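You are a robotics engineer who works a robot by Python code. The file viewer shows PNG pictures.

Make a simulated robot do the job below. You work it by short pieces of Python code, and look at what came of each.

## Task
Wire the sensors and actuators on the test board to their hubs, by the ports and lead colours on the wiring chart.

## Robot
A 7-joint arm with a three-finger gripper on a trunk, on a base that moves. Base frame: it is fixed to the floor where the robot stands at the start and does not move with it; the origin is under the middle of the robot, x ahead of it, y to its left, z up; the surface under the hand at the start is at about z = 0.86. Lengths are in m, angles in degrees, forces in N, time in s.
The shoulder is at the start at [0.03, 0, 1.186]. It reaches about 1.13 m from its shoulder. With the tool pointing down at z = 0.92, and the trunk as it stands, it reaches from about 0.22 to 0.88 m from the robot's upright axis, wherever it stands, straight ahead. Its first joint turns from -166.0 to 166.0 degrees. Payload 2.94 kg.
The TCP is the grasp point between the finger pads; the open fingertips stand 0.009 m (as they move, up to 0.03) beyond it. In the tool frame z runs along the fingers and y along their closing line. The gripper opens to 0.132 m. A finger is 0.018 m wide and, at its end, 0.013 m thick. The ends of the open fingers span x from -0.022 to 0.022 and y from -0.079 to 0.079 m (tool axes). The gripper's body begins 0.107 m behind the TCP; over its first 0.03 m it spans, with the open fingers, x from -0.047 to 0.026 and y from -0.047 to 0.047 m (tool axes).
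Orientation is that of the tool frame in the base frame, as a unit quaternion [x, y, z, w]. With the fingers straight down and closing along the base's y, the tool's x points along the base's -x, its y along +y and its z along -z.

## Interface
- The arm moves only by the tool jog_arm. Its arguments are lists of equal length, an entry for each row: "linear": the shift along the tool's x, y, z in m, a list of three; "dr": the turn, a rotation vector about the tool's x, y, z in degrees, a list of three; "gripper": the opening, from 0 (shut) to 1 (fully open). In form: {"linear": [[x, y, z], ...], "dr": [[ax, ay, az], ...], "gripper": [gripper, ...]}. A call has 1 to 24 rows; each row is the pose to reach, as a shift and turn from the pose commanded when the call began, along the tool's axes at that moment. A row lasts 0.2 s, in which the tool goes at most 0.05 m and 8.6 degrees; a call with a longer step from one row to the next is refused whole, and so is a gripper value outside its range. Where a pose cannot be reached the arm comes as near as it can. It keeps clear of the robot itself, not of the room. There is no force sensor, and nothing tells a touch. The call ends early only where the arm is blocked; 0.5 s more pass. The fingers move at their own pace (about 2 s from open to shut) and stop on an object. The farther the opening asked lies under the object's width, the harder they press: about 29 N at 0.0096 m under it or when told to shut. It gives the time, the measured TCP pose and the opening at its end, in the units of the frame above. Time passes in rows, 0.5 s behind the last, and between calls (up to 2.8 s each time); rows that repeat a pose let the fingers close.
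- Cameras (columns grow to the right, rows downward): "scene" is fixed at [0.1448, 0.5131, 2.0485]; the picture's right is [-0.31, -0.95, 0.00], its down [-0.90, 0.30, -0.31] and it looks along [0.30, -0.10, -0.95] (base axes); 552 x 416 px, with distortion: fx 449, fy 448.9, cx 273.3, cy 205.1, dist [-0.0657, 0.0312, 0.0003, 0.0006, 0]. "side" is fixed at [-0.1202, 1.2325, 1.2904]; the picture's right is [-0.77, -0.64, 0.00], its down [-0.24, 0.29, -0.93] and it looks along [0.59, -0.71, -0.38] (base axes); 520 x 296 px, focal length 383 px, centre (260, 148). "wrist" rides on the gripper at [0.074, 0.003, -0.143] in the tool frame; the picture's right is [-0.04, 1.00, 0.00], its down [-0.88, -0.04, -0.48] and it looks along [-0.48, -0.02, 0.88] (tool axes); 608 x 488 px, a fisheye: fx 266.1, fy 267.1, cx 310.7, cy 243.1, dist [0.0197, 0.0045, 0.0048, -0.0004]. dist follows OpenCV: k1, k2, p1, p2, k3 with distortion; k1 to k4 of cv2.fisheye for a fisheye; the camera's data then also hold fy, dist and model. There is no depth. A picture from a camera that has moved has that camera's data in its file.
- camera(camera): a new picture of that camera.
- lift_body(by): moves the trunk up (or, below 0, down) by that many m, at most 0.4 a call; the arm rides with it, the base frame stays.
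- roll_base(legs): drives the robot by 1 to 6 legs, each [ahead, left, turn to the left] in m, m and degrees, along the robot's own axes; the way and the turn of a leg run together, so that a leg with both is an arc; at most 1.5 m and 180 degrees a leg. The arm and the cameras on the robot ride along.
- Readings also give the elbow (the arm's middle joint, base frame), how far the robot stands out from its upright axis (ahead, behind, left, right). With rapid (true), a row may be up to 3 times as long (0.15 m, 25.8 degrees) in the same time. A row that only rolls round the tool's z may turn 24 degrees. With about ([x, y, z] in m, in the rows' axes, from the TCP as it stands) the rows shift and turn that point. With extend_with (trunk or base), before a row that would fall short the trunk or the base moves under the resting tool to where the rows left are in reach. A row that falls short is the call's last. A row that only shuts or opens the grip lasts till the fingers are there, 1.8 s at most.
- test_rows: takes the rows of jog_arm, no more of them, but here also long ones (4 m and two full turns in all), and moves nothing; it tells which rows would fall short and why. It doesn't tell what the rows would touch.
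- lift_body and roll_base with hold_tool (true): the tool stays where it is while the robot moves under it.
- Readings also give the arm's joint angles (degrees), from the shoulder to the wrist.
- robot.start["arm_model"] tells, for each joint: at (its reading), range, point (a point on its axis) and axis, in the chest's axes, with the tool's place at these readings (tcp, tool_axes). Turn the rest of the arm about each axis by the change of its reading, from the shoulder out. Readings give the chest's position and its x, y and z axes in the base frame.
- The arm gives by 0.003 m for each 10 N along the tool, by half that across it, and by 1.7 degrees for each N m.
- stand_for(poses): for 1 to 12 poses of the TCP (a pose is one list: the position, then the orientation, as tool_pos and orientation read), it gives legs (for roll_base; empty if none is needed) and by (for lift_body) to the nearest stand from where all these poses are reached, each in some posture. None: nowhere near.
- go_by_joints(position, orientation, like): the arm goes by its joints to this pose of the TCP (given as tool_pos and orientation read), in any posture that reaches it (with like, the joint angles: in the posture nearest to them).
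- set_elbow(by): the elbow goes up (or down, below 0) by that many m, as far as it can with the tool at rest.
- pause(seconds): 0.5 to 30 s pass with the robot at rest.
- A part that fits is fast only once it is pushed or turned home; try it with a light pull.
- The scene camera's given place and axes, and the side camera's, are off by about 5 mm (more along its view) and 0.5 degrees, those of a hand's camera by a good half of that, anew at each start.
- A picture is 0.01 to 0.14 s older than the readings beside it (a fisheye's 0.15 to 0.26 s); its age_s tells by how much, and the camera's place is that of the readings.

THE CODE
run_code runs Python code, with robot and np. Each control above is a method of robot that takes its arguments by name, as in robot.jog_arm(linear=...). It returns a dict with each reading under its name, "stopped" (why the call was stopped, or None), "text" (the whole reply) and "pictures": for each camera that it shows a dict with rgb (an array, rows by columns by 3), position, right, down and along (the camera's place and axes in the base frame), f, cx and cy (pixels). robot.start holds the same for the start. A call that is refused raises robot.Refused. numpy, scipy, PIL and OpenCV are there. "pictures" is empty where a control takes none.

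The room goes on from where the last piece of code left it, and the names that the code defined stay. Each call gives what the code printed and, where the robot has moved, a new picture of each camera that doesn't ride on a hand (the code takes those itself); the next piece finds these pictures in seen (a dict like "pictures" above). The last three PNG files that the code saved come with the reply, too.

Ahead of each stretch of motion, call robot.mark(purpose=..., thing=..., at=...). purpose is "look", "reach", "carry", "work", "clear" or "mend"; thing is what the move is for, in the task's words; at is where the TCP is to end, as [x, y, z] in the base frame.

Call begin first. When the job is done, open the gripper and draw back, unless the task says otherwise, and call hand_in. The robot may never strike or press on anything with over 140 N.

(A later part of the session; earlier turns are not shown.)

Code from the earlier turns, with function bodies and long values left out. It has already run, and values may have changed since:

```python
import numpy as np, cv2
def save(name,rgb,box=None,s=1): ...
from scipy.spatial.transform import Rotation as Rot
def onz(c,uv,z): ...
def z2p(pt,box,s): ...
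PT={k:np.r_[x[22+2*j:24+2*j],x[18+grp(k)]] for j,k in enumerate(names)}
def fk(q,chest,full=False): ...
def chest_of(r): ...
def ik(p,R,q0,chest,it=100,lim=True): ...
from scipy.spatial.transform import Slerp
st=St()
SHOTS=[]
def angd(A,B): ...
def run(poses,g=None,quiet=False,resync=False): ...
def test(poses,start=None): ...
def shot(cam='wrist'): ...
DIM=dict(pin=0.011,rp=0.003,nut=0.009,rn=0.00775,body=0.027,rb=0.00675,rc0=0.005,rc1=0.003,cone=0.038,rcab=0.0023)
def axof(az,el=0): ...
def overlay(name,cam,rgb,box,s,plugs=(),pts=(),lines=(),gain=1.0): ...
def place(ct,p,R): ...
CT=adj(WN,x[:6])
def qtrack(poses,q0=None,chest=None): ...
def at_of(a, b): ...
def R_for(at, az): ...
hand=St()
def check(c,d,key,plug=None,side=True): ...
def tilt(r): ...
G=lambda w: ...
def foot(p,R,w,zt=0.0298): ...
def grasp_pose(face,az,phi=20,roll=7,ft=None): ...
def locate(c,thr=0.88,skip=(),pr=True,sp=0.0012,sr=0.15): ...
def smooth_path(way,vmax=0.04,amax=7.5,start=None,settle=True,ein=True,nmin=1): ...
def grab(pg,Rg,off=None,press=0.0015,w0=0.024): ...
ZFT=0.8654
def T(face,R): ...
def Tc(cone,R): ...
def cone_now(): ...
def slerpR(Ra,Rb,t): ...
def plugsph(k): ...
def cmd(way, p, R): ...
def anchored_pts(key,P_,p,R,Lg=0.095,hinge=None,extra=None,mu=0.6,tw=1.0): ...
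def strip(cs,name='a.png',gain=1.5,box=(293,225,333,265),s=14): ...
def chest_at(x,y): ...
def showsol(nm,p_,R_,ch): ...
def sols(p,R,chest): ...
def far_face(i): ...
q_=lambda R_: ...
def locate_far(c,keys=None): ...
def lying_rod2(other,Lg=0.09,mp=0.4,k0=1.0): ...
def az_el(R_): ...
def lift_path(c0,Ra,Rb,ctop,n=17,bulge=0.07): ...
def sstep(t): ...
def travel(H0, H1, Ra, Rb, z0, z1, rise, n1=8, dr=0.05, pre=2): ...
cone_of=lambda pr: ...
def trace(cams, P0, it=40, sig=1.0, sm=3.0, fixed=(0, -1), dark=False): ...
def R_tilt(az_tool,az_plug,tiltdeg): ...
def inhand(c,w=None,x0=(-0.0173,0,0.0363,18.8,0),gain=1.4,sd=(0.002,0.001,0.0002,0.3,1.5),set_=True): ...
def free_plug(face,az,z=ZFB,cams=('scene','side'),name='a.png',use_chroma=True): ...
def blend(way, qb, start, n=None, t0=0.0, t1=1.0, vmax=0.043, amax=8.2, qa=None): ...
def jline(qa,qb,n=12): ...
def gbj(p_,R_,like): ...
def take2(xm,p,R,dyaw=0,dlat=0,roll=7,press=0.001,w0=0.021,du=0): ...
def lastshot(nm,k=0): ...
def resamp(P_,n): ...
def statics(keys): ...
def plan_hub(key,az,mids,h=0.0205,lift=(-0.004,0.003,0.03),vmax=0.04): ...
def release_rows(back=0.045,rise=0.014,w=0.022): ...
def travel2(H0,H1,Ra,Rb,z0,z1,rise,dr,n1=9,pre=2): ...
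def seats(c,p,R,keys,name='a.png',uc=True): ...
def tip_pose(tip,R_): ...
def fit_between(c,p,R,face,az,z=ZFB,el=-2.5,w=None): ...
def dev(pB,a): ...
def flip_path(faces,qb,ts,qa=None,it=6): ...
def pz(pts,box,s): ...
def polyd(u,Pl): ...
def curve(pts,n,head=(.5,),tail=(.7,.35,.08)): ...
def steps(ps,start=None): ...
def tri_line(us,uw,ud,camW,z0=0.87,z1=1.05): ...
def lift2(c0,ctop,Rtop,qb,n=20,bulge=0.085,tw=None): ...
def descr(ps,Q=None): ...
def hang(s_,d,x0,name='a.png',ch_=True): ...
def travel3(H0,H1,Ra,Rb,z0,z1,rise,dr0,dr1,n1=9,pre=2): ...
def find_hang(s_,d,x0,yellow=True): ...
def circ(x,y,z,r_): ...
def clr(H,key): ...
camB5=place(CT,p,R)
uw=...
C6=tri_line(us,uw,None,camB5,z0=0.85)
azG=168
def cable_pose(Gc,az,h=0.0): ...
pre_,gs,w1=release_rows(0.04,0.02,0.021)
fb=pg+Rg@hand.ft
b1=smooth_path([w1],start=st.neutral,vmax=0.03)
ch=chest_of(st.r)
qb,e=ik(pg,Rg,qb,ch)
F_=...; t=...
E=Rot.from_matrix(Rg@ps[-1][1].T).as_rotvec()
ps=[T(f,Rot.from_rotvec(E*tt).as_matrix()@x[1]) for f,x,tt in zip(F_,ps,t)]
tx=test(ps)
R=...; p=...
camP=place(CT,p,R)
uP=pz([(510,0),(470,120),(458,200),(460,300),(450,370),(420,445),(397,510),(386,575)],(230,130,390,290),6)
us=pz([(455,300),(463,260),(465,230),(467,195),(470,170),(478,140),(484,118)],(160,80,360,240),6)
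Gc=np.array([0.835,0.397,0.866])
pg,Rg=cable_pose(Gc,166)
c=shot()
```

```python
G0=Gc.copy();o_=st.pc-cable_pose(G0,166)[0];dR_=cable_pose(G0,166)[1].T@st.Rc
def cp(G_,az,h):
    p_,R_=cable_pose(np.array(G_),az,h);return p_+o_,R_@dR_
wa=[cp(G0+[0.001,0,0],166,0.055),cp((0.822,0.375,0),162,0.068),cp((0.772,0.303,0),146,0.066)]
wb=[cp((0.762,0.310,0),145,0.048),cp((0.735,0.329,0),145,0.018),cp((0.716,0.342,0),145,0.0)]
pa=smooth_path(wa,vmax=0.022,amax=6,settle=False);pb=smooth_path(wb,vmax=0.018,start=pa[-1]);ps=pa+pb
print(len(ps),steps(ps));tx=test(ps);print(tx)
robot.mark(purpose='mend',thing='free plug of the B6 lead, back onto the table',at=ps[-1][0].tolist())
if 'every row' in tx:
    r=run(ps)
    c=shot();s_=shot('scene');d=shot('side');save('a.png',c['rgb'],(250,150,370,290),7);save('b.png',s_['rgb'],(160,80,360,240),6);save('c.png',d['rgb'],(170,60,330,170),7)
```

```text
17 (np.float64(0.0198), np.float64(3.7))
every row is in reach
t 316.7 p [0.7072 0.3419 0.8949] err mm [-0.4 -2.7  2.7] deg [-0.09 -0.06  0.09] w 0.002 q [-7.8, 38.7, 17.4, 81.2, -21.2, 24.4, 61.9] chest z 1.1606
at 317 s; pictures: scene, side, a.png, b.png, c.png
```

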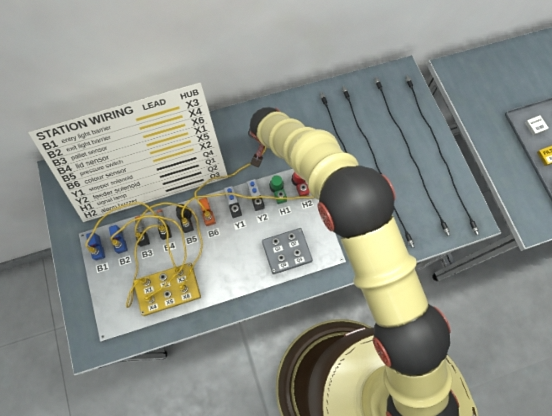

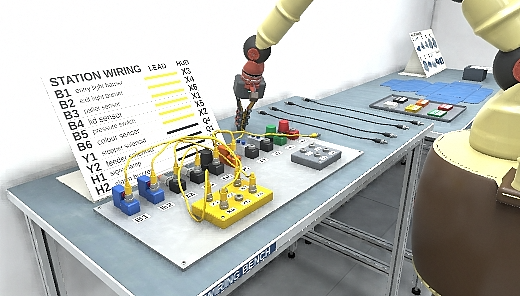

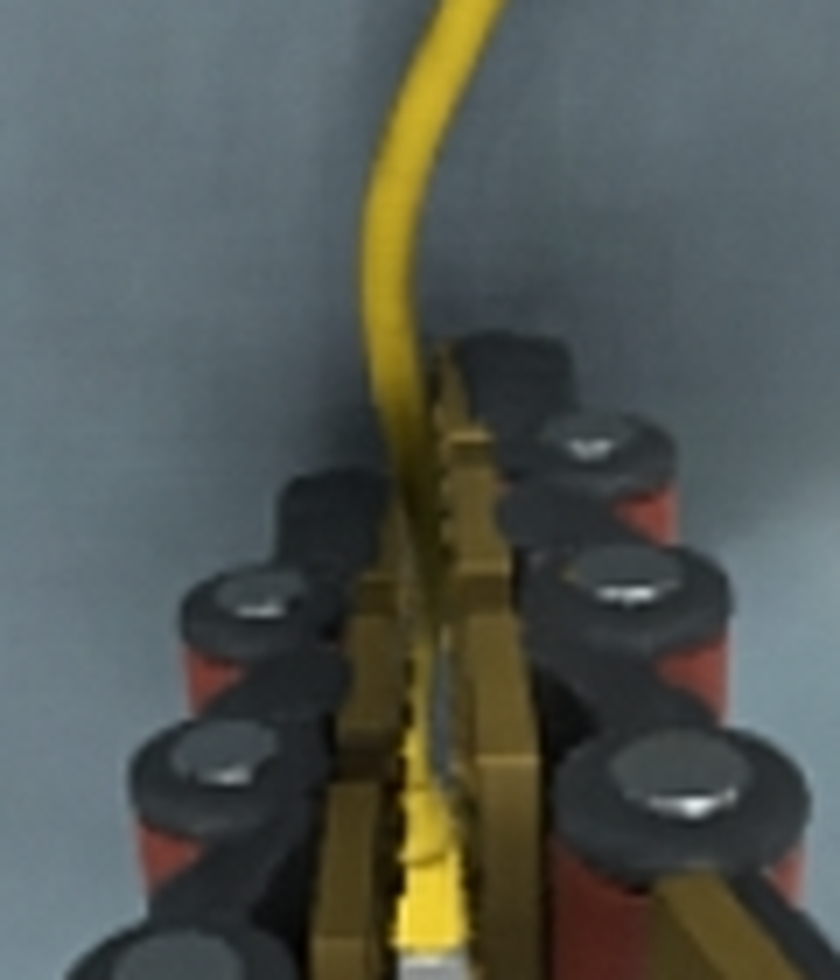

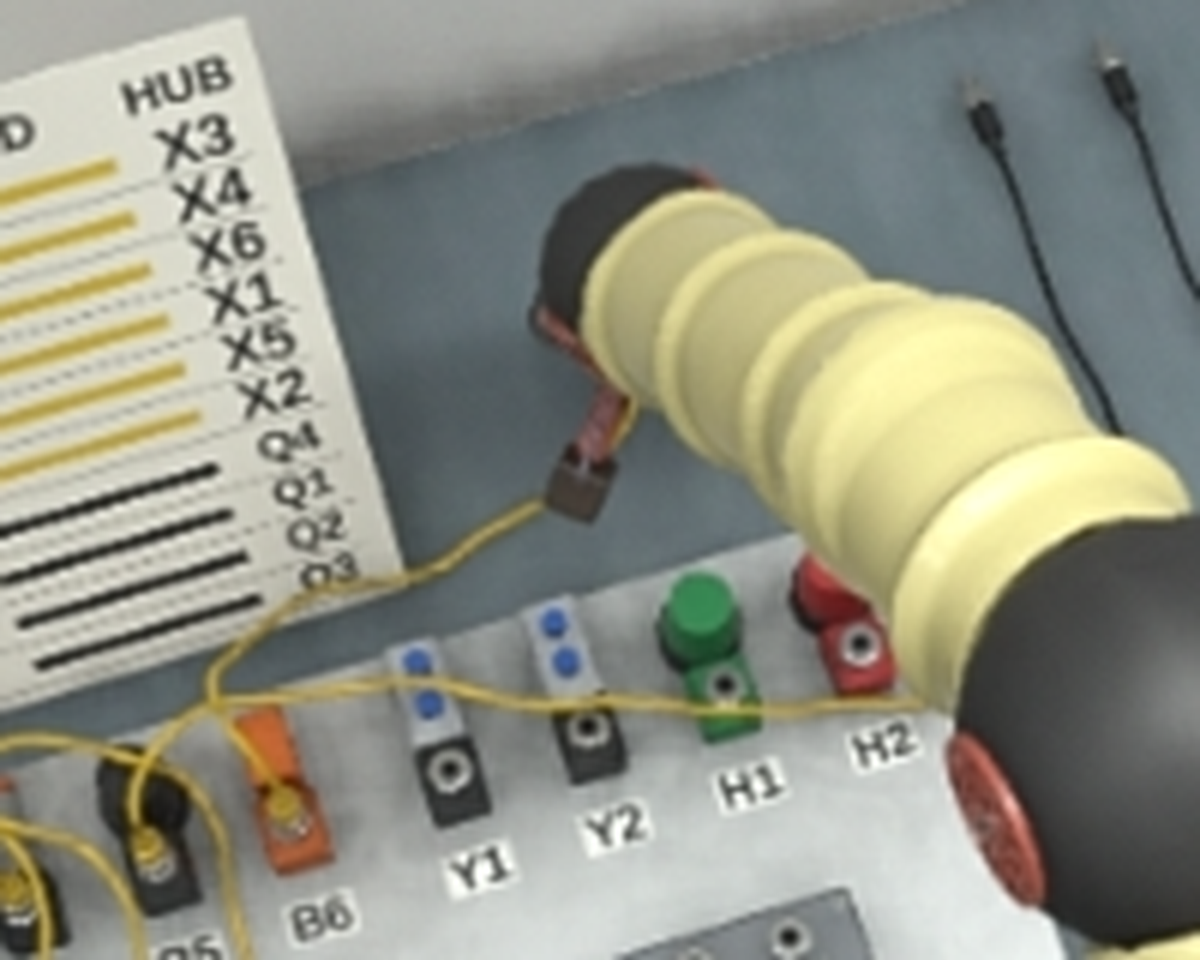

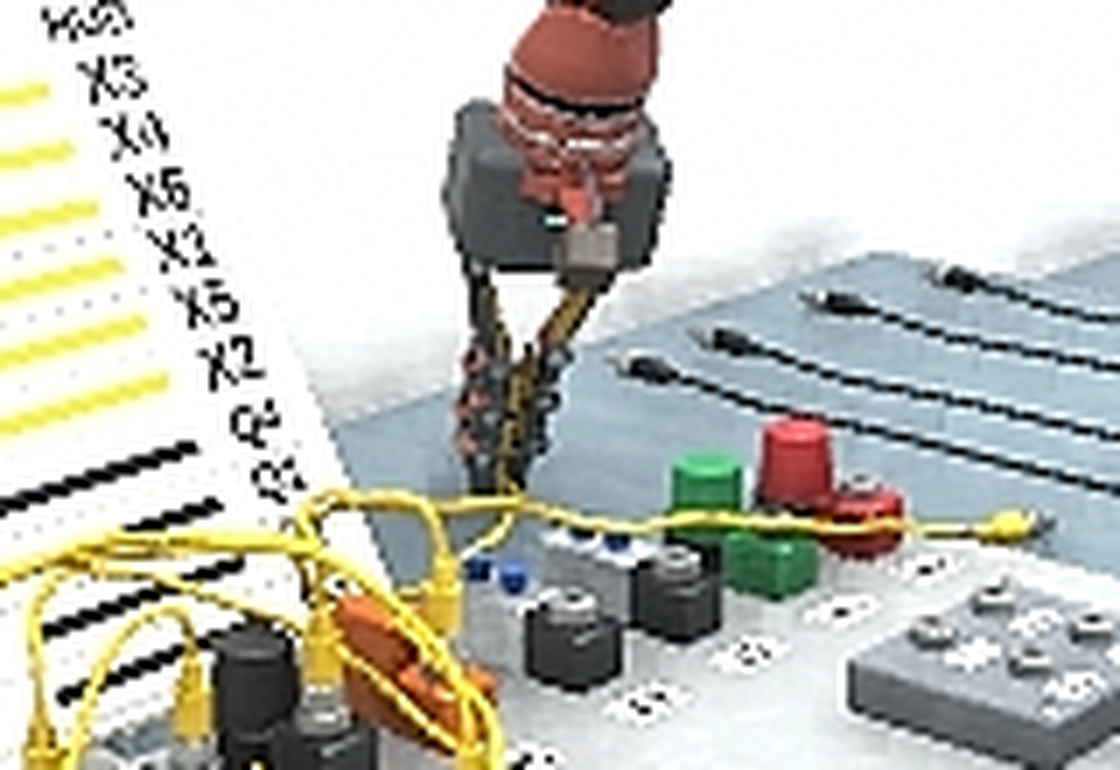

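```python
robot.mark(purpose='reach',thing='free plug of the B6 lead',at=(st.pc+0.065*axof(-35)).tolist())
r=run([(st.pc,st.Rc)],g=G(0.023))
c=shot();p,R=locate(c);cam=place(CT,p,R)
f0=np.r_[np.array([0.716,0.340])-axof(145)[:2]*0.083,ZFT]
overlay('a.png',cam,c['rgb'],(250,190,370,330),7,[(f0,axof(145,-2.5))],gain=1.3)
```

```text
t 317.4 p [0.7071 0.3423 0.895 ] err mm [-0.5 -2.3  2.8] deg [-0.2  0.   0.1] w 0.0232 q [-7.8, 38.7, 17.4, 81.2, -21.2, 24.5, 61.9] chest z 1.1606
  no sockets seen
at 318 s; pictures: scene, side, a.png
```

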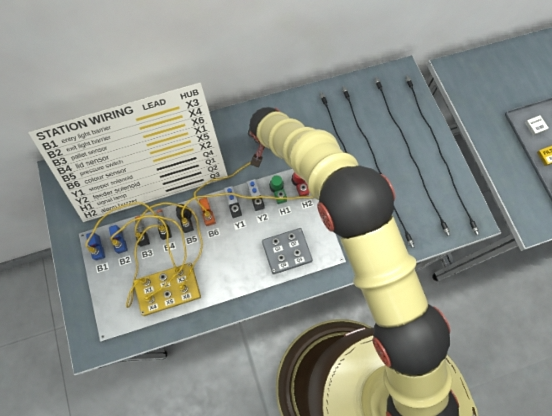

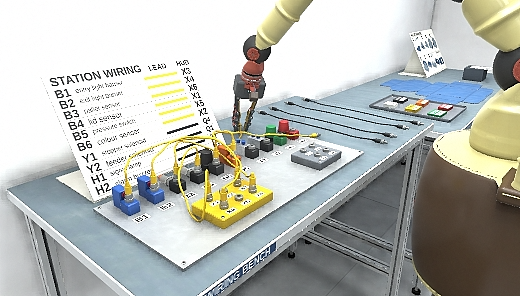

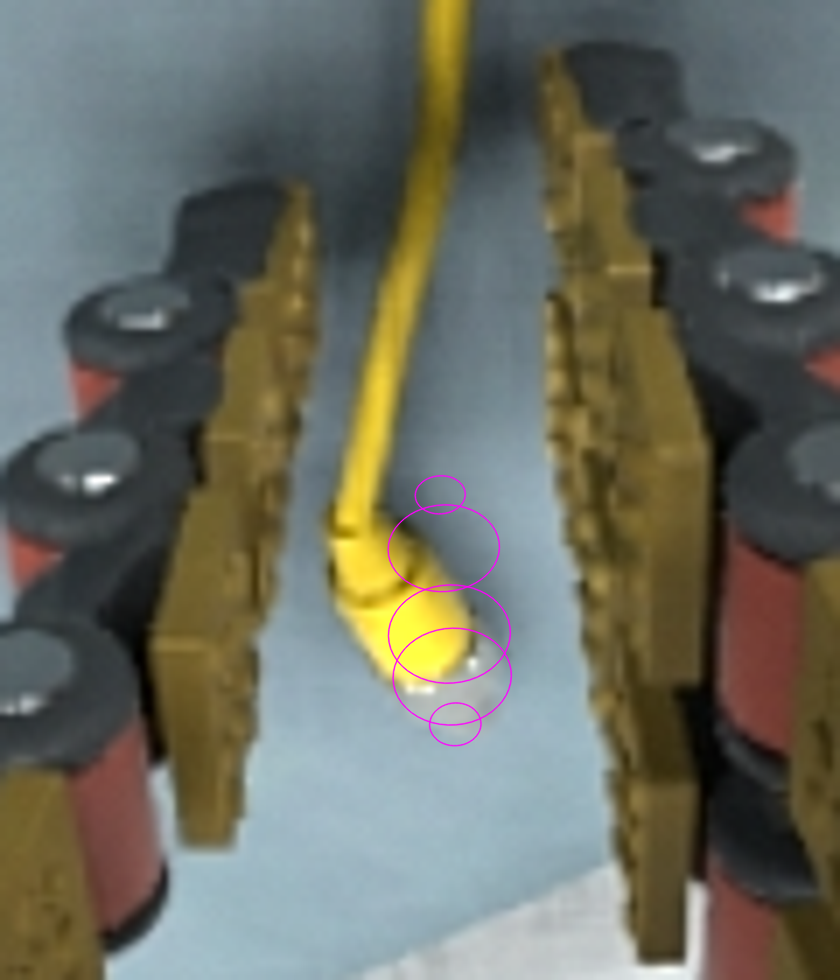

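```python
c=shot();p,R=locate(c);cam=place(CT,p,R)
cone_=np.ravel(onz(cam,z2p(np.array([352,520.]),(250,190,370,330),7),0.864));nut_=np.ravel(onz(cam,z2p(np.array([445,675.]),(250,190,370,330),7),ZFT))
v=cone_-nut_;az0=np.degrees(np.arctan2(v[1],v[0]));f0=np.r_[(cone_-0.0375*axof(az0))[:2],ZFT];print(cone_,f0,az0)
xm=fit_between(c,p,R,f0,az0,z=ZFT)
overlay('a.png',cam,c['rgb'],(250,190,370,330),7,[(xm[:3],axof(*xm[3:]))],lines=foot(*grasp_pose(xm[:3],xm[3]),0.028),gain=1.3)
print((p-st.pc)*1e3, grasp_pose(xm[:3],xm[3])[0]-p)
```

```text
no sockets seen
[0.7491 0.3036 0.864 ] [0.7846 0.2914 0.8654] 160.94529116383916
plug [  0.7835   0.2916   0.8654 161.2721  -2.5   ] 11.4
[-0.2735 -2.141   3.1867] [ 0.048  -0.0449 -0.0019]
at 318 s; pictures: a.png
```

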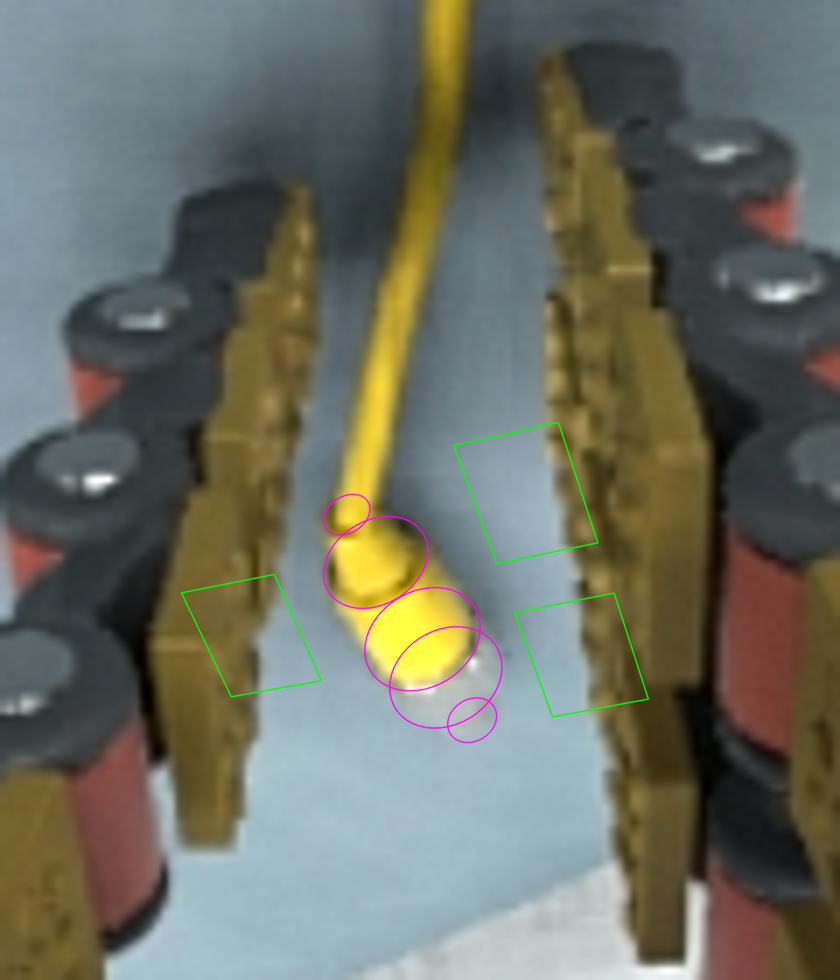

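```python
pg,Rg=grasp_pose(xm[:3],xm[3]-3)
way=cmd([(0.5*(p+pg)+[0,0,0.008],slerpR(R,Rg,0.4)),(pg+[0,0,0.0035],Rg)],p,R)
ps=smooth_path(way,vmax=0.02,amax=5);r=run(ps,g=G(0.027))
c=shot();p,R=locate(c);cam=place(CT,p,R);xm2=fit_between(c,p,R,xm[:3],xm[3],z=ZFT)
overlay('a.png',cam,c['rgb'],(275,185,355,285),10,[(xm2[:3],axof(*xm2[3:]))],gain=1.3)
print((p-st.pc)*1e3, R.T@(grasp_pose(xm2[:3],xm2[3])[0]-p), R.T@(xm2[:3]-p), np.round(R.T@axof(*xm2[3:]),3))
```

```text
t 319.3 p [0.7567 0.3015 0.8967] err mm [0.8 0.3 2.9] deg [-0.09  0.01 -0.03] w 0.0271 q [-2.1, 44.5, 13.3, 75.3, -4.3, 25.6, 28.8] chest z 1.1612
  no sockets seen
plug [  0.7838   0.2935   0.8654 161.8354  -2.5   ] 11.4
[0.3655 0.6886 3.3614] [ 0.0008 -0.0032  0.0032] [-0.0161 -0.0014  0.0397] [ 0.949 -0.07  -0.307]
at 319 s; pictures: scene, side, a.png
```

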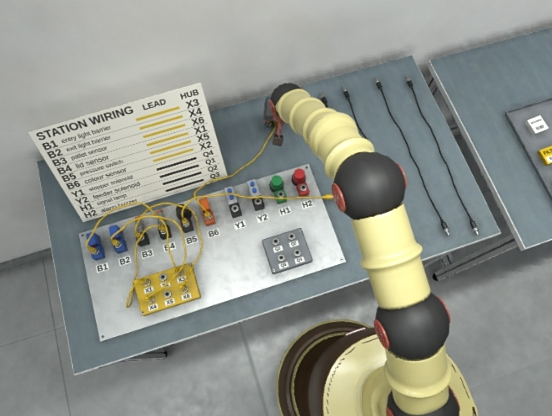

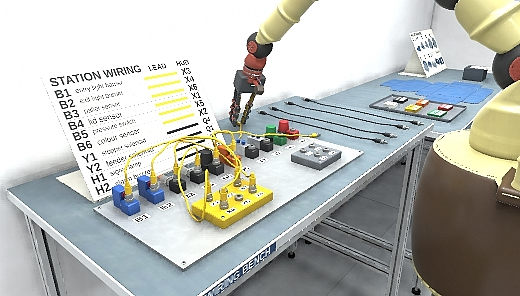

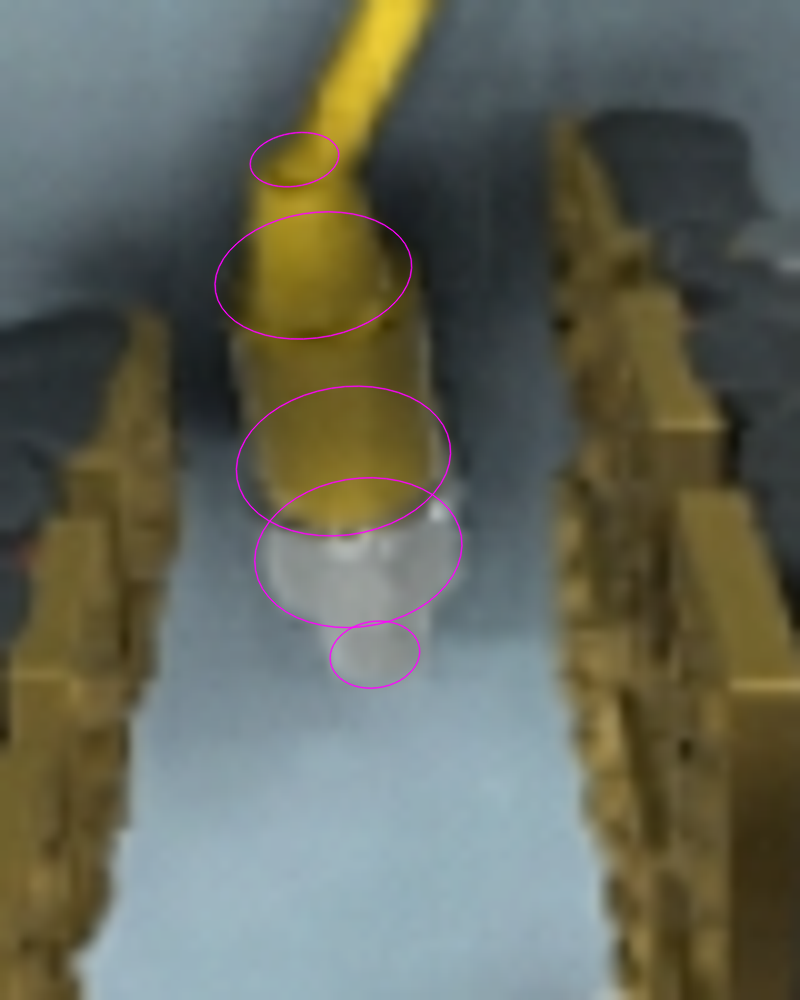

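```python
ax=axof(xm2[3]);mid=xm2[:3]+ax*0.021;azc=xm2[3]-2.5
pg,Rg=grasp_pose(mid-axof(azc)*0.021,azc);t0=tilt(st.r)[0]
tg=cmd([(pg-[0,0,0.0008],Rg)],p,R)[0]
r=run([tg,tg,tg],g=[G(0.024),G(0.022),0.0]);print('tilt',np.round((tilt(r)[0]-t0)*1e3,1))
c=shot();x=inhand(c,sd=(0.002,0.001,0.0005,0.7,1.5))
```

```text
t 320.7 p [0.7557 0.2996 0.8926] err mm [0.6 0.8 3.3] deg [-0.17 -0.12  0.15] w 0.0127 q [-1.7, 44.5, 13.6, 75.6, -3.2, 24.8, 26.1] chest z 1.1612
tilt [-0.2  0.1]
in hand [-0.0176  0.      0.0362 19.4116 -0.6477] 10.5
at 321 s; pictures: scene, side, a.png
```

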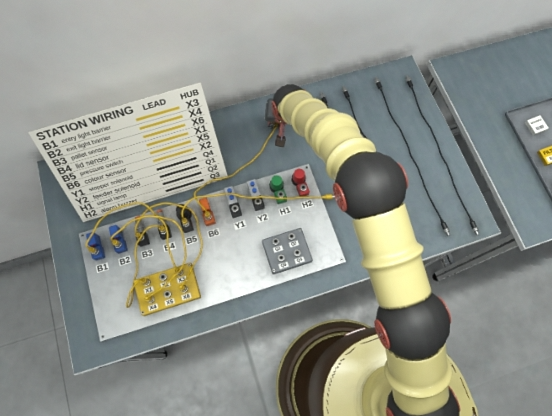

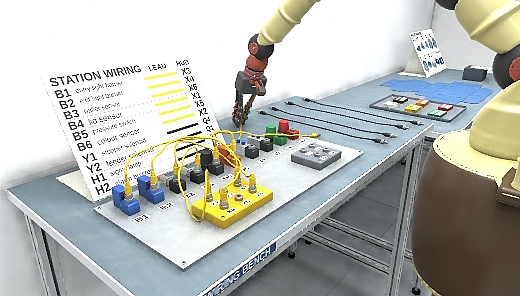

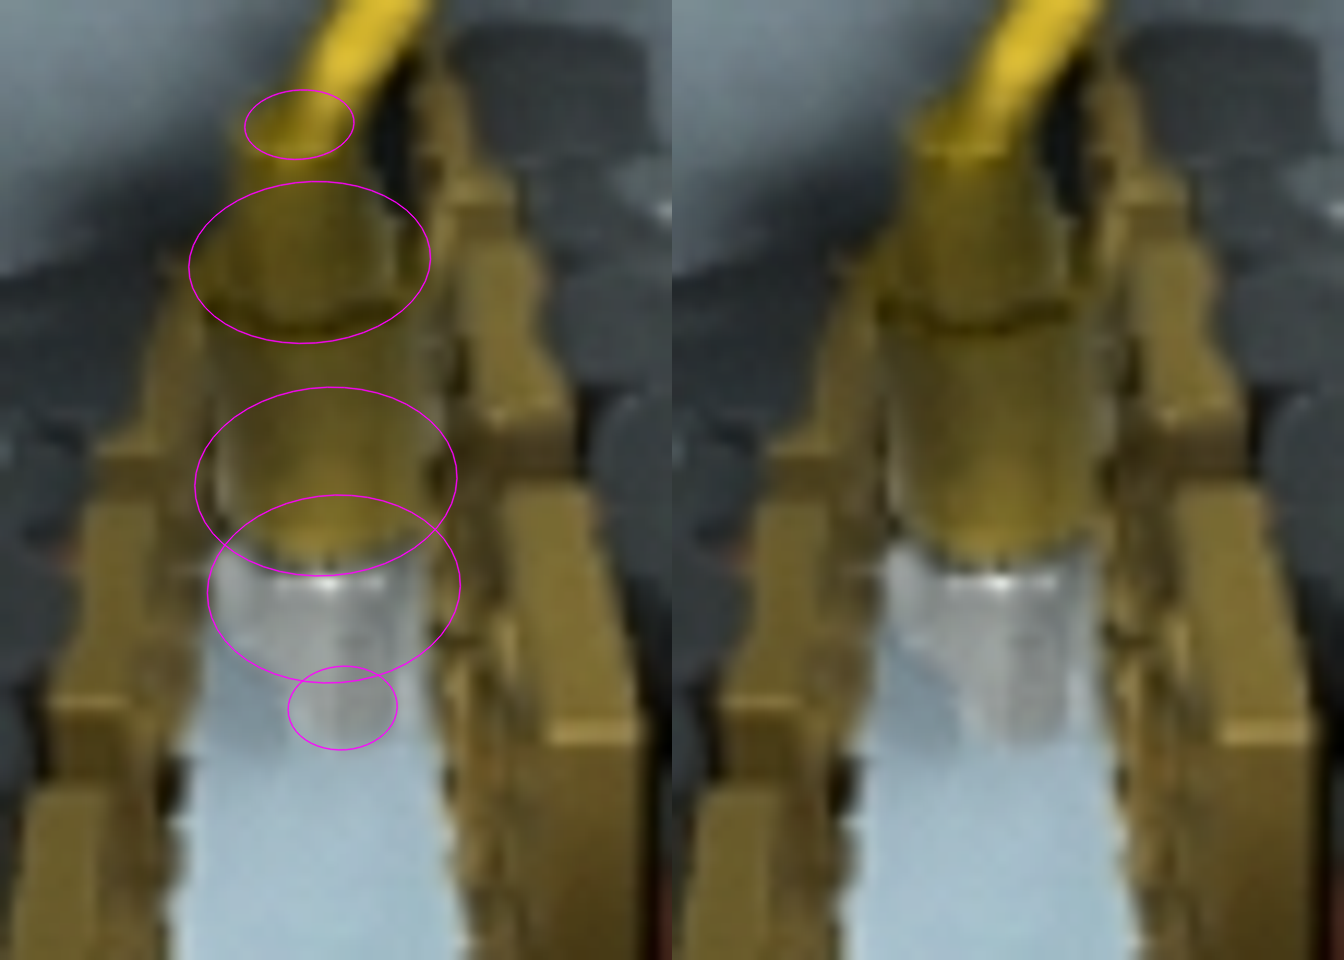

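```python
hand.ft=np.array([-0.0176,-0.0001,0.0362]);hand.at=at_of(19.2,-0.6)
def wrist_path(C,W,qa=None):
    # cone places C, wrist joints W -> tool poses
    q=np.array(st.r['joint angles'],float) if qa is None else np.array(qa,float);ch=chest_of(st.r);tip=hand.ft+DIM['cone']*hand.at;out=[];Q=[]
    for c_,w_ in zip(C,W):
        qq=np.r_[q[:4],w_]
        for m in range(12):
            pp,RR,pts_,axs=fk(qq,ch,True);X=pp+RR@tip;J=np.cross(axs[:4],X-pts_[:4]).T;qq[:4]+=np.degrees(J.T@np.linalg.solve(J@J.T+1e-5*np.eye(3),c_-X))
        q=qq;out.append(Tc(c_,fk(q,ch)[1]));Q.append(q.copy())
    return out,np.array(Q)
ch=chest_of(st.r);Rd=R_for(hand.at,0);qa=np.array(st.r['joint angles'])
for z in (0,0.024,0.1):
    print(np.round(ik(*T(PT['X2']+[0,0,z],Rd),[-65,25,35,100,70,-65,165],ch)[0]))
Pm=Tc((0.445,0.70,1.17),R_tilt(-4,-10,10));qb,e=ik(*Pm,[-55,15,10,105,90,-45,130],ch);print(np.round(qb),e)
c0=cone_now()
C,t=curve([c0,c0+[-0.02,0.012,0.07],(0.64,0.395,1.11),(0.525,0.55,1.22),(0.445,0.70,1.17)],22,head=(.4,.8),tail=(.9,.8))
W=qa[4:]+(qb[4:]-qa[4:])*t[:,None]
ps,Qw=wrist_path(C,W);print(steps(ps));descr(ps);print(angd(ps[-1][1],Pm[1]))
```

```text
[-69.  30.  37.  99.  74. -66. 166.]
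[-69.  27.  36. 101.  75. -66. 164.]
[-69.  19.  33. 105.  78. -64. 157.]
[-63.  12.  12. 113.  96. -54. 130.] 1.9856351123420578e-07
(np.float64(0.0354), np.float64(10.22))
[0.745 0.307 0.874] plug az  157 tilt  91 | fingers az    0 pitch  68 [-1. 43. 14. 77. -1. 23. 28.  0.]
[0.738 0.31  0.899] plug az  150 tilt  91 | fingers az    3 pitch  65 [-1. 39. 15. 81.  2. 20. 32.  0.]
[0.728 0.317 0.93 ] plug az  141 tilt  91 | fingers az    5 pitch  62 [-1. 34. 16. 85.  7. 17. 37.  0.]
[0.717 0.324 0.961] plug az  133 tilt  89 | fingers az    6 pitch  59 [-1. 29. 17. 90. 12. 13. 42.  0.]
[0.705 0.334 0.99 ] plug az  126 tilt  87 | fingers az    6 pitch  55 [-2. 24. 18. 94. 16.  9. 48.  0.]
[0.692 0.345 1.019] plug az  119 tilt  84 | fingers az    6 pitch  52 [-3. 20. 18. 99. 20.  6. 53.  0.]
[0.677 0.357 1.046] plug az  113 tilt  80 | fingers az    5 pitch  49 [ -4.  16.  17. 104.  25.   2.  59.   0.]
[0.663 0.371 1.073] plug az  108 tilt  76 | fingers az    5 pitch  45 [ -6.  13.  16. 109.  30.  -2.  62.   0.]
[0.648 0.387 1.098] plug az  103 tilt  71 | fingers az    4 pitch  42 [ -9.   9.  16. 112.  36.  -6.  67.   0.]
[0.632 0.404 1.122] plug az   99 tilt  66 | fingers az    3 pitch  39 [-12.   5.  17. 115.  41. -10.  72.   0.]
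[0.616 0.422 1.145] plug az   96 tilt  60 | fingers az    3 pitch  37 [-15.   2.  17. 118.  46. -13.  76.   0.]
[0.6   0.443 1.165] plug az   93 tilt  54 | fingers az    3 pitch  34 [-19.  -1.  17. 120.  50. -17.  81.   0.]
[0.583 0.464 1.184] plug az   91 tilt  48 | fingers az    3 pitch  32 [-23.  -3.  17. 121.  55. -21.  86.   0.]
[0.566 0.488 1.2  ] plug az   89 tilt  42 | fingers az    3 pitch  30 [-27.  -5.  17. 122.  60. -25.  91.   0.]
[0.548 0.514 1.212] plug az   87 tilt  35 | fingers az    3 pitch  28 [-32.  -6.  18. 123.  65. -28.  96.   0.]
[0.531 0.541 1.219] plug az   84 tilt  29 | fingers az    4 pitch  27 [-38.  -7.  18. 123.  69. -32. 101.   0.]
[0.513 0.57  1.22 ] plug az   80 tilt  23 | fingers az    4 pitch  27 [-43.  -6.  18. 122.  74. -36. 106.   0.]
[0.497 0.598 1.215] plug az   72 tilt  18 | fingers az    3 pitch  27 [-48.  -4.  18. 120.  79. -40. 111.   0.]
[0.482 0.626 1.206] plug az   59 tilt  14 | fingers az    2 pitch  27 [-52.  -2.  19. 118.  83. -44. 116.   0.]
[0.468 0.654 1.194] plug az   38 tilt  11 | fingers az    1 pitch  28 [-57.   1.  19. 115.  88. -47. 121.   0.]
[0.456 0.678 1.181] plug az   13 tilt  10 | fingers az   -1 pitch  29 [-60.   4.  20. 112.  92. -51. 126.   0.]
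[0.445 0.7   1.17 ] plug az  -12 tilt  10 | fingers az   -3 pitch  29 [-63.   8.  20. 108.  96. -54. 130.   0.]
0.2952175273660295
at 321 s; pictures: none, as the robot has not moved
```

```python
def retime(D,start,vmax=0.04,amax=8.2,head=(.45,),tail=(.65,.25)):
    A=[start]+list(D);d=np.array([max(np.linalg.norm(b[0]-a[0])/vmax,angd(a[1],b[1])/amax,1e-6) for a,b in zip(A,A[1:])]);s=np.r_[0,np.cumsum(d)]
    m=max(0,int(np.ceil(s[-1]-sum(head)-sum(tail))));v=np.r_[head,np.ones(m),tail];tt=np.cumsum(v)/v.sum()*s[-1];tt[-1]=s[-1]
    sl=Slerp(s,Rot.from_matrix([a[1] for a in A]));P_=np.array([a[0] for a in A])
    return [(np.array([np.interp(x,s,P_[:,k]) for k in range(3)]),sl(x).as_matrix()) for x in tt]
def dense_wrist(pts,qb,Rend,n=90,tw=None,qa=None,start=None):
    qa=np.array(st.r['joint angles'],float) if qa is None else np.array(qa,float);start=(st.pc,st.Rc) if start is None else start
    C,t=curve([cone_of(start)]+list(pts),n,head=(),tail=());u=t if tw is None else tw(t)
    D,Qw=wrist_path(C,qa[4:]+(qb[4:]-qa[4:])*u[:,None],qa)
    E=Rot.from_matrix(Rend@D[-1][1].T).as_rotvec();E0=Rot.from_matrix(start[1]@fk(qa,chest_of(st.r))[1].T).as_rotvec()
    return [Tc(c_,Rot.from_rotvec(E*tt**2+E0*(1-tt)**2).as_matrix()@x[1]) for c_,x,tt in zip(C,D,t)]
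D=dense_wrist([c0+[-0.02,0.012,0.07],(0.64,0.395,1.11),(0.525,0.55,1.22),(0.445,0.70,1.17)],qb,Pm[1])
k1=int(0.80*len(D));ps=retime(D[:k1],(st.pc,st.Rc));print(len(ps),steps(ps));descr(ps[::2]);print(np.round(qtrack(ps),0)[-1]);print(test(ps))
```

```text
20 (np.float64(0.038), np.float64(7.81))
[0.745 0.306 0.872] plug az  157 tilt  91 | fingers az    0 pitch  68 [-1. 44. 14. 76. -1. 24. 28.  0.]
[0.732 0.314 0.92 ] plug az  144 tilt  91 | fingers az    5 pitch  63 [-1. 36. 15. 83.  6. 18. 35.  0.]
[0.715 0.326 0.967] plug az  132 tilt  89 | fingers az    6 pitch  58 [-1. 28. 17. 91. 13. 12. 44.  0.]
[0.694 0.343 1.015] plug az  120 tilt  84 | fingers az    6 pitch  53 [-3. 21. 17. 98. 19.  6. 53.  0.]
[0.669 0.365 1.061] plug az  110 tilt  78 | fingers az    5 pitch  47 [ -5.  15.  14. 108.  29.  -1.  60.   0.]
[0.642 0.393 1.107] plug az  101 tilt  69 | fingers az    4 pitch  41 [-10.   7.  17. 113.  39.  -7.  67.   0.]
[0.612 0.428 1.151] plug az   95 tilt  58 | fingers az    3 pitch  36 [-16.   0.  18. 117.  48. -14.  76.   0.]
[0.578 0.471 1.189] plug az   90 tilt  46 | fingers az    3 pitch  31 [-24.  -5.  19. 121.  58. -22.  87.   0.]
[0.54  0.526 1.216] plug az   86 tilt  32 | fingers az    3 pitch  28 [-35.  -8.  19. 122.  68. -30.  97.   0.]
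[0.509 0.577 1.219] plug az   78 tilt  22 | fingers az    3 pitch  27 [-44.  -7.  20. 121.  76. -37. 106.   0.]
[-45.  -3.  14. 124.  76. -38. 109.   0.]
every row is in reach
at 321 s; pictures: scene, side
```

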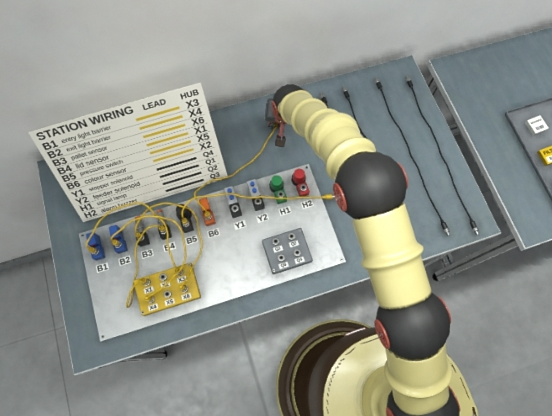

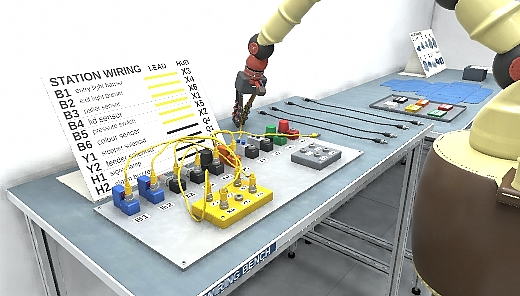

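```python
robot.mark(purpose='carry',thing='yellow lead from B6 to port X2',at=T(PT['X2']+[0,0,0.02],Rd)[0].tolist())
r=run(ps)
c=shot();d=shot('side');s_=shot('scene')
save('a.png',d['rgb'],(100,0,340,230),4.5);save('b.png',s_['rgb'],(100,80,360,320),4.5);save('c.png',c['rgb'],None,1.5)
```

```text
t 325.2 p [0.4763 0.5762 1.215 ] err mm [-0.3  0.   1. ] deg [ 0.11  0.13 -0.04] w 0.0127 q [-45.1, -4.5, 16.6, 122.4, 76.1, -37.7, 109.2] chest z 1.1661
at 325 s; pictures: scene, side, a.png, b.png, c.png
```

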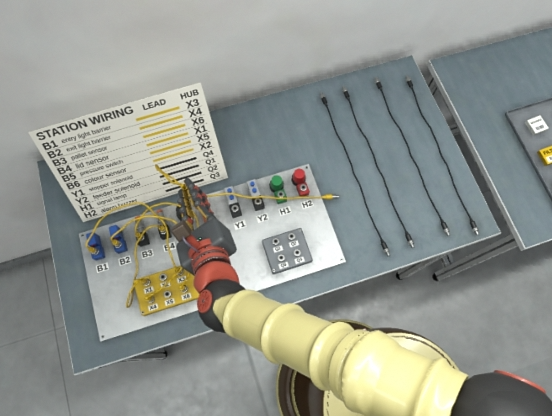

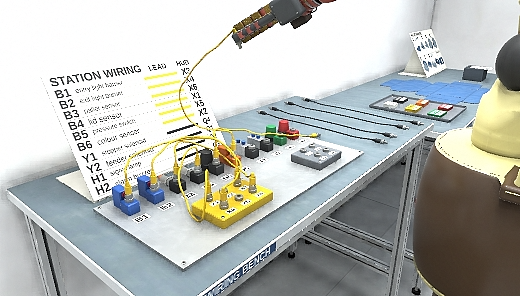

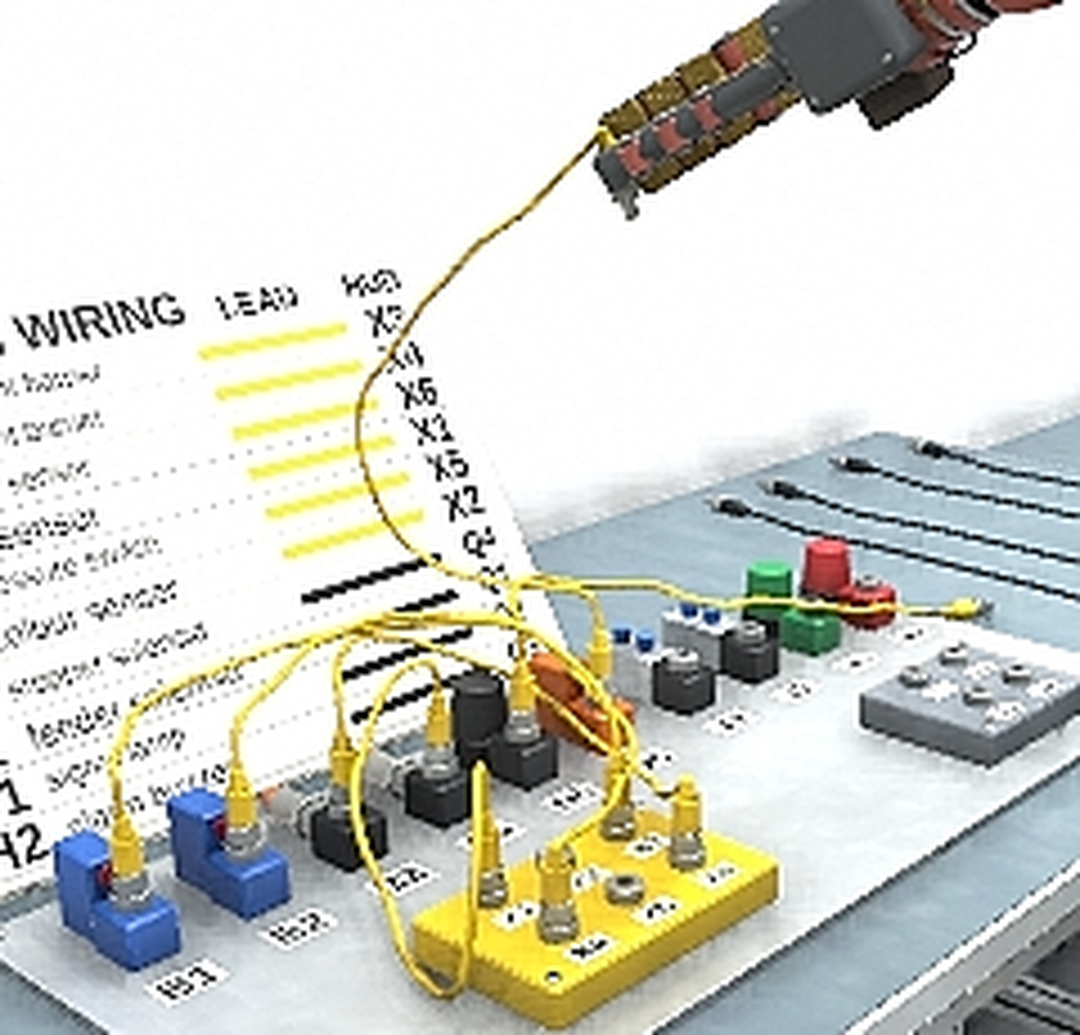

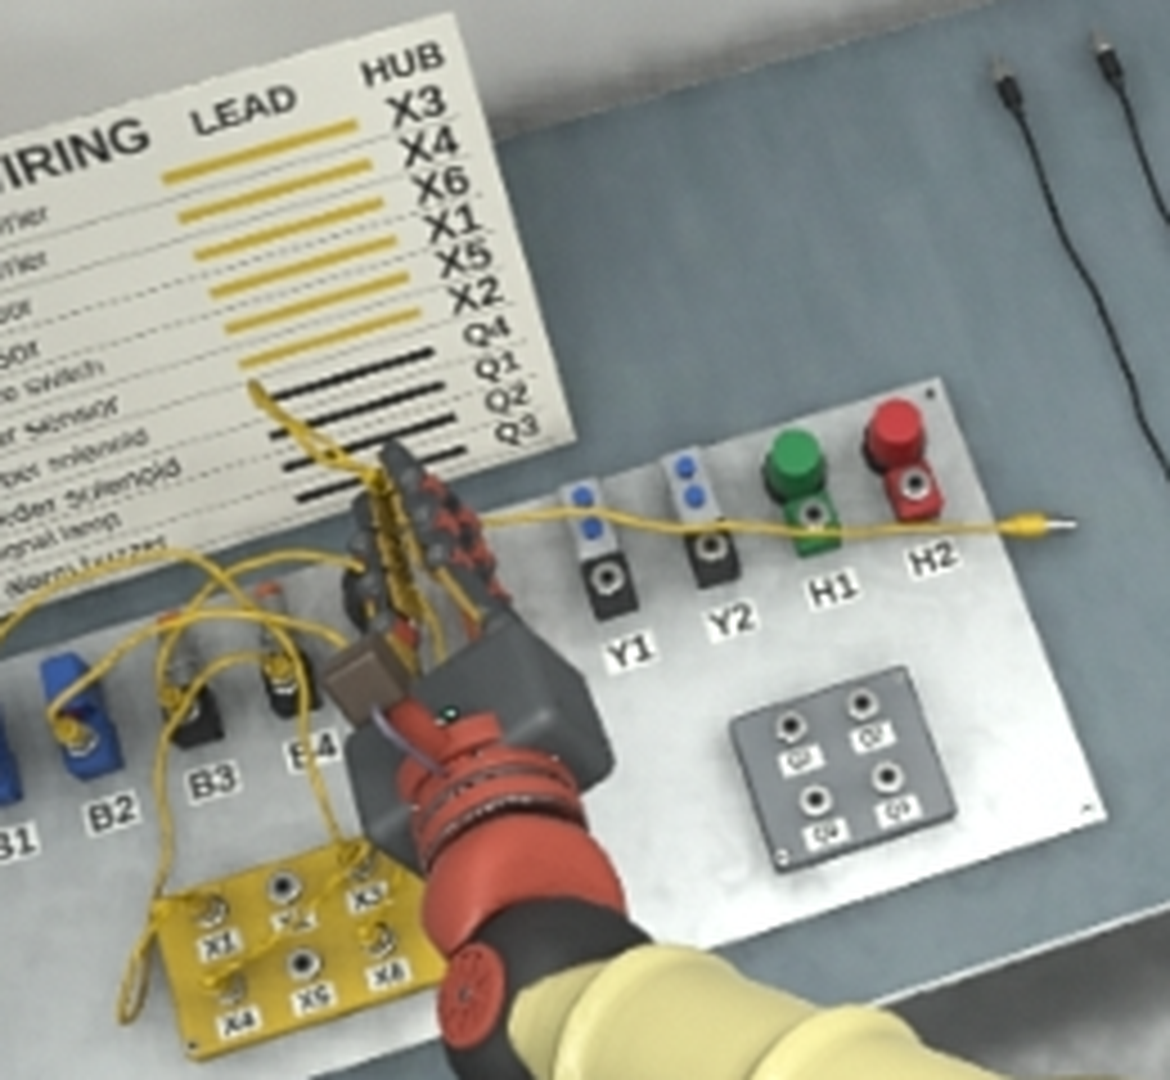

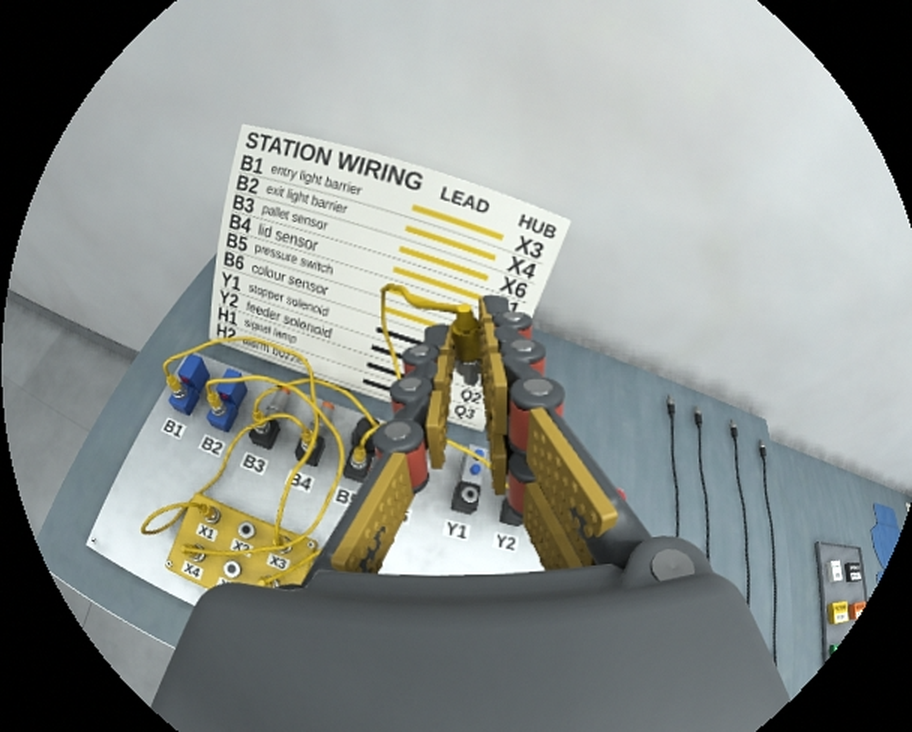

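```python
way=[Pm,Tc((0.416,0.723,1.05),R_for(hand.at,-1)),T(PT['X2']+[0,0,0.05],Rd),T(PT['X2']+[0,0,0.024],Rd)]
ps=smooth_path(way,vmax=0.034);print(len(ps),steps(ps),np.round(qtrack(ps)[-1]));tx=test(ps);print(tx)
if 'every row' in tx:
    r=run(ps)
    c=shot();d=shot('side');s_=shot('scene');x=inhand(c,x0=(-0.0176,0,0.0363,19,-0.6));p,R=check(c,d,'X2')
    save('c.png',c['rgb'],(180,60,480,330),3.5)
```

```text
14 (np.float64(0.0324), np.float64(5.71)) [-68.  29.  34. 101.  74. -66. 165.   0.]
every row is in reach
t 328.3 p [0.3851 0.7213 0.9531] err mm [ 1.7 -2.1  2.6] deg [-0.24  0.34 -0.1 ] w 0.0127 q [-68.5, 26.5, 36.7, 101.0, 74.6, -65.7, 164.5] chest z 1.1658
in hand [-0.0176  0.0001  0.0363 18.8465 -0.9014] 27.2
  locate ['H1', 'H2', 'Q1', 'Q2', 'Q3', 'X2', 'X5', 'Y1', 'Y2'] d mm [-1.   2.8  0.5] deg [ 0.01 -0.14 -0.18] max res px 0.25 | true-cmd [-0.5  0.2  2.8] [-0.27  0.14 -0.23]
tip-socket mm [-0.6 -0.4 13.7] axis [0.5 0.6]
at 328 s; pictures: scene, side, a.png, b.png, c.png
```

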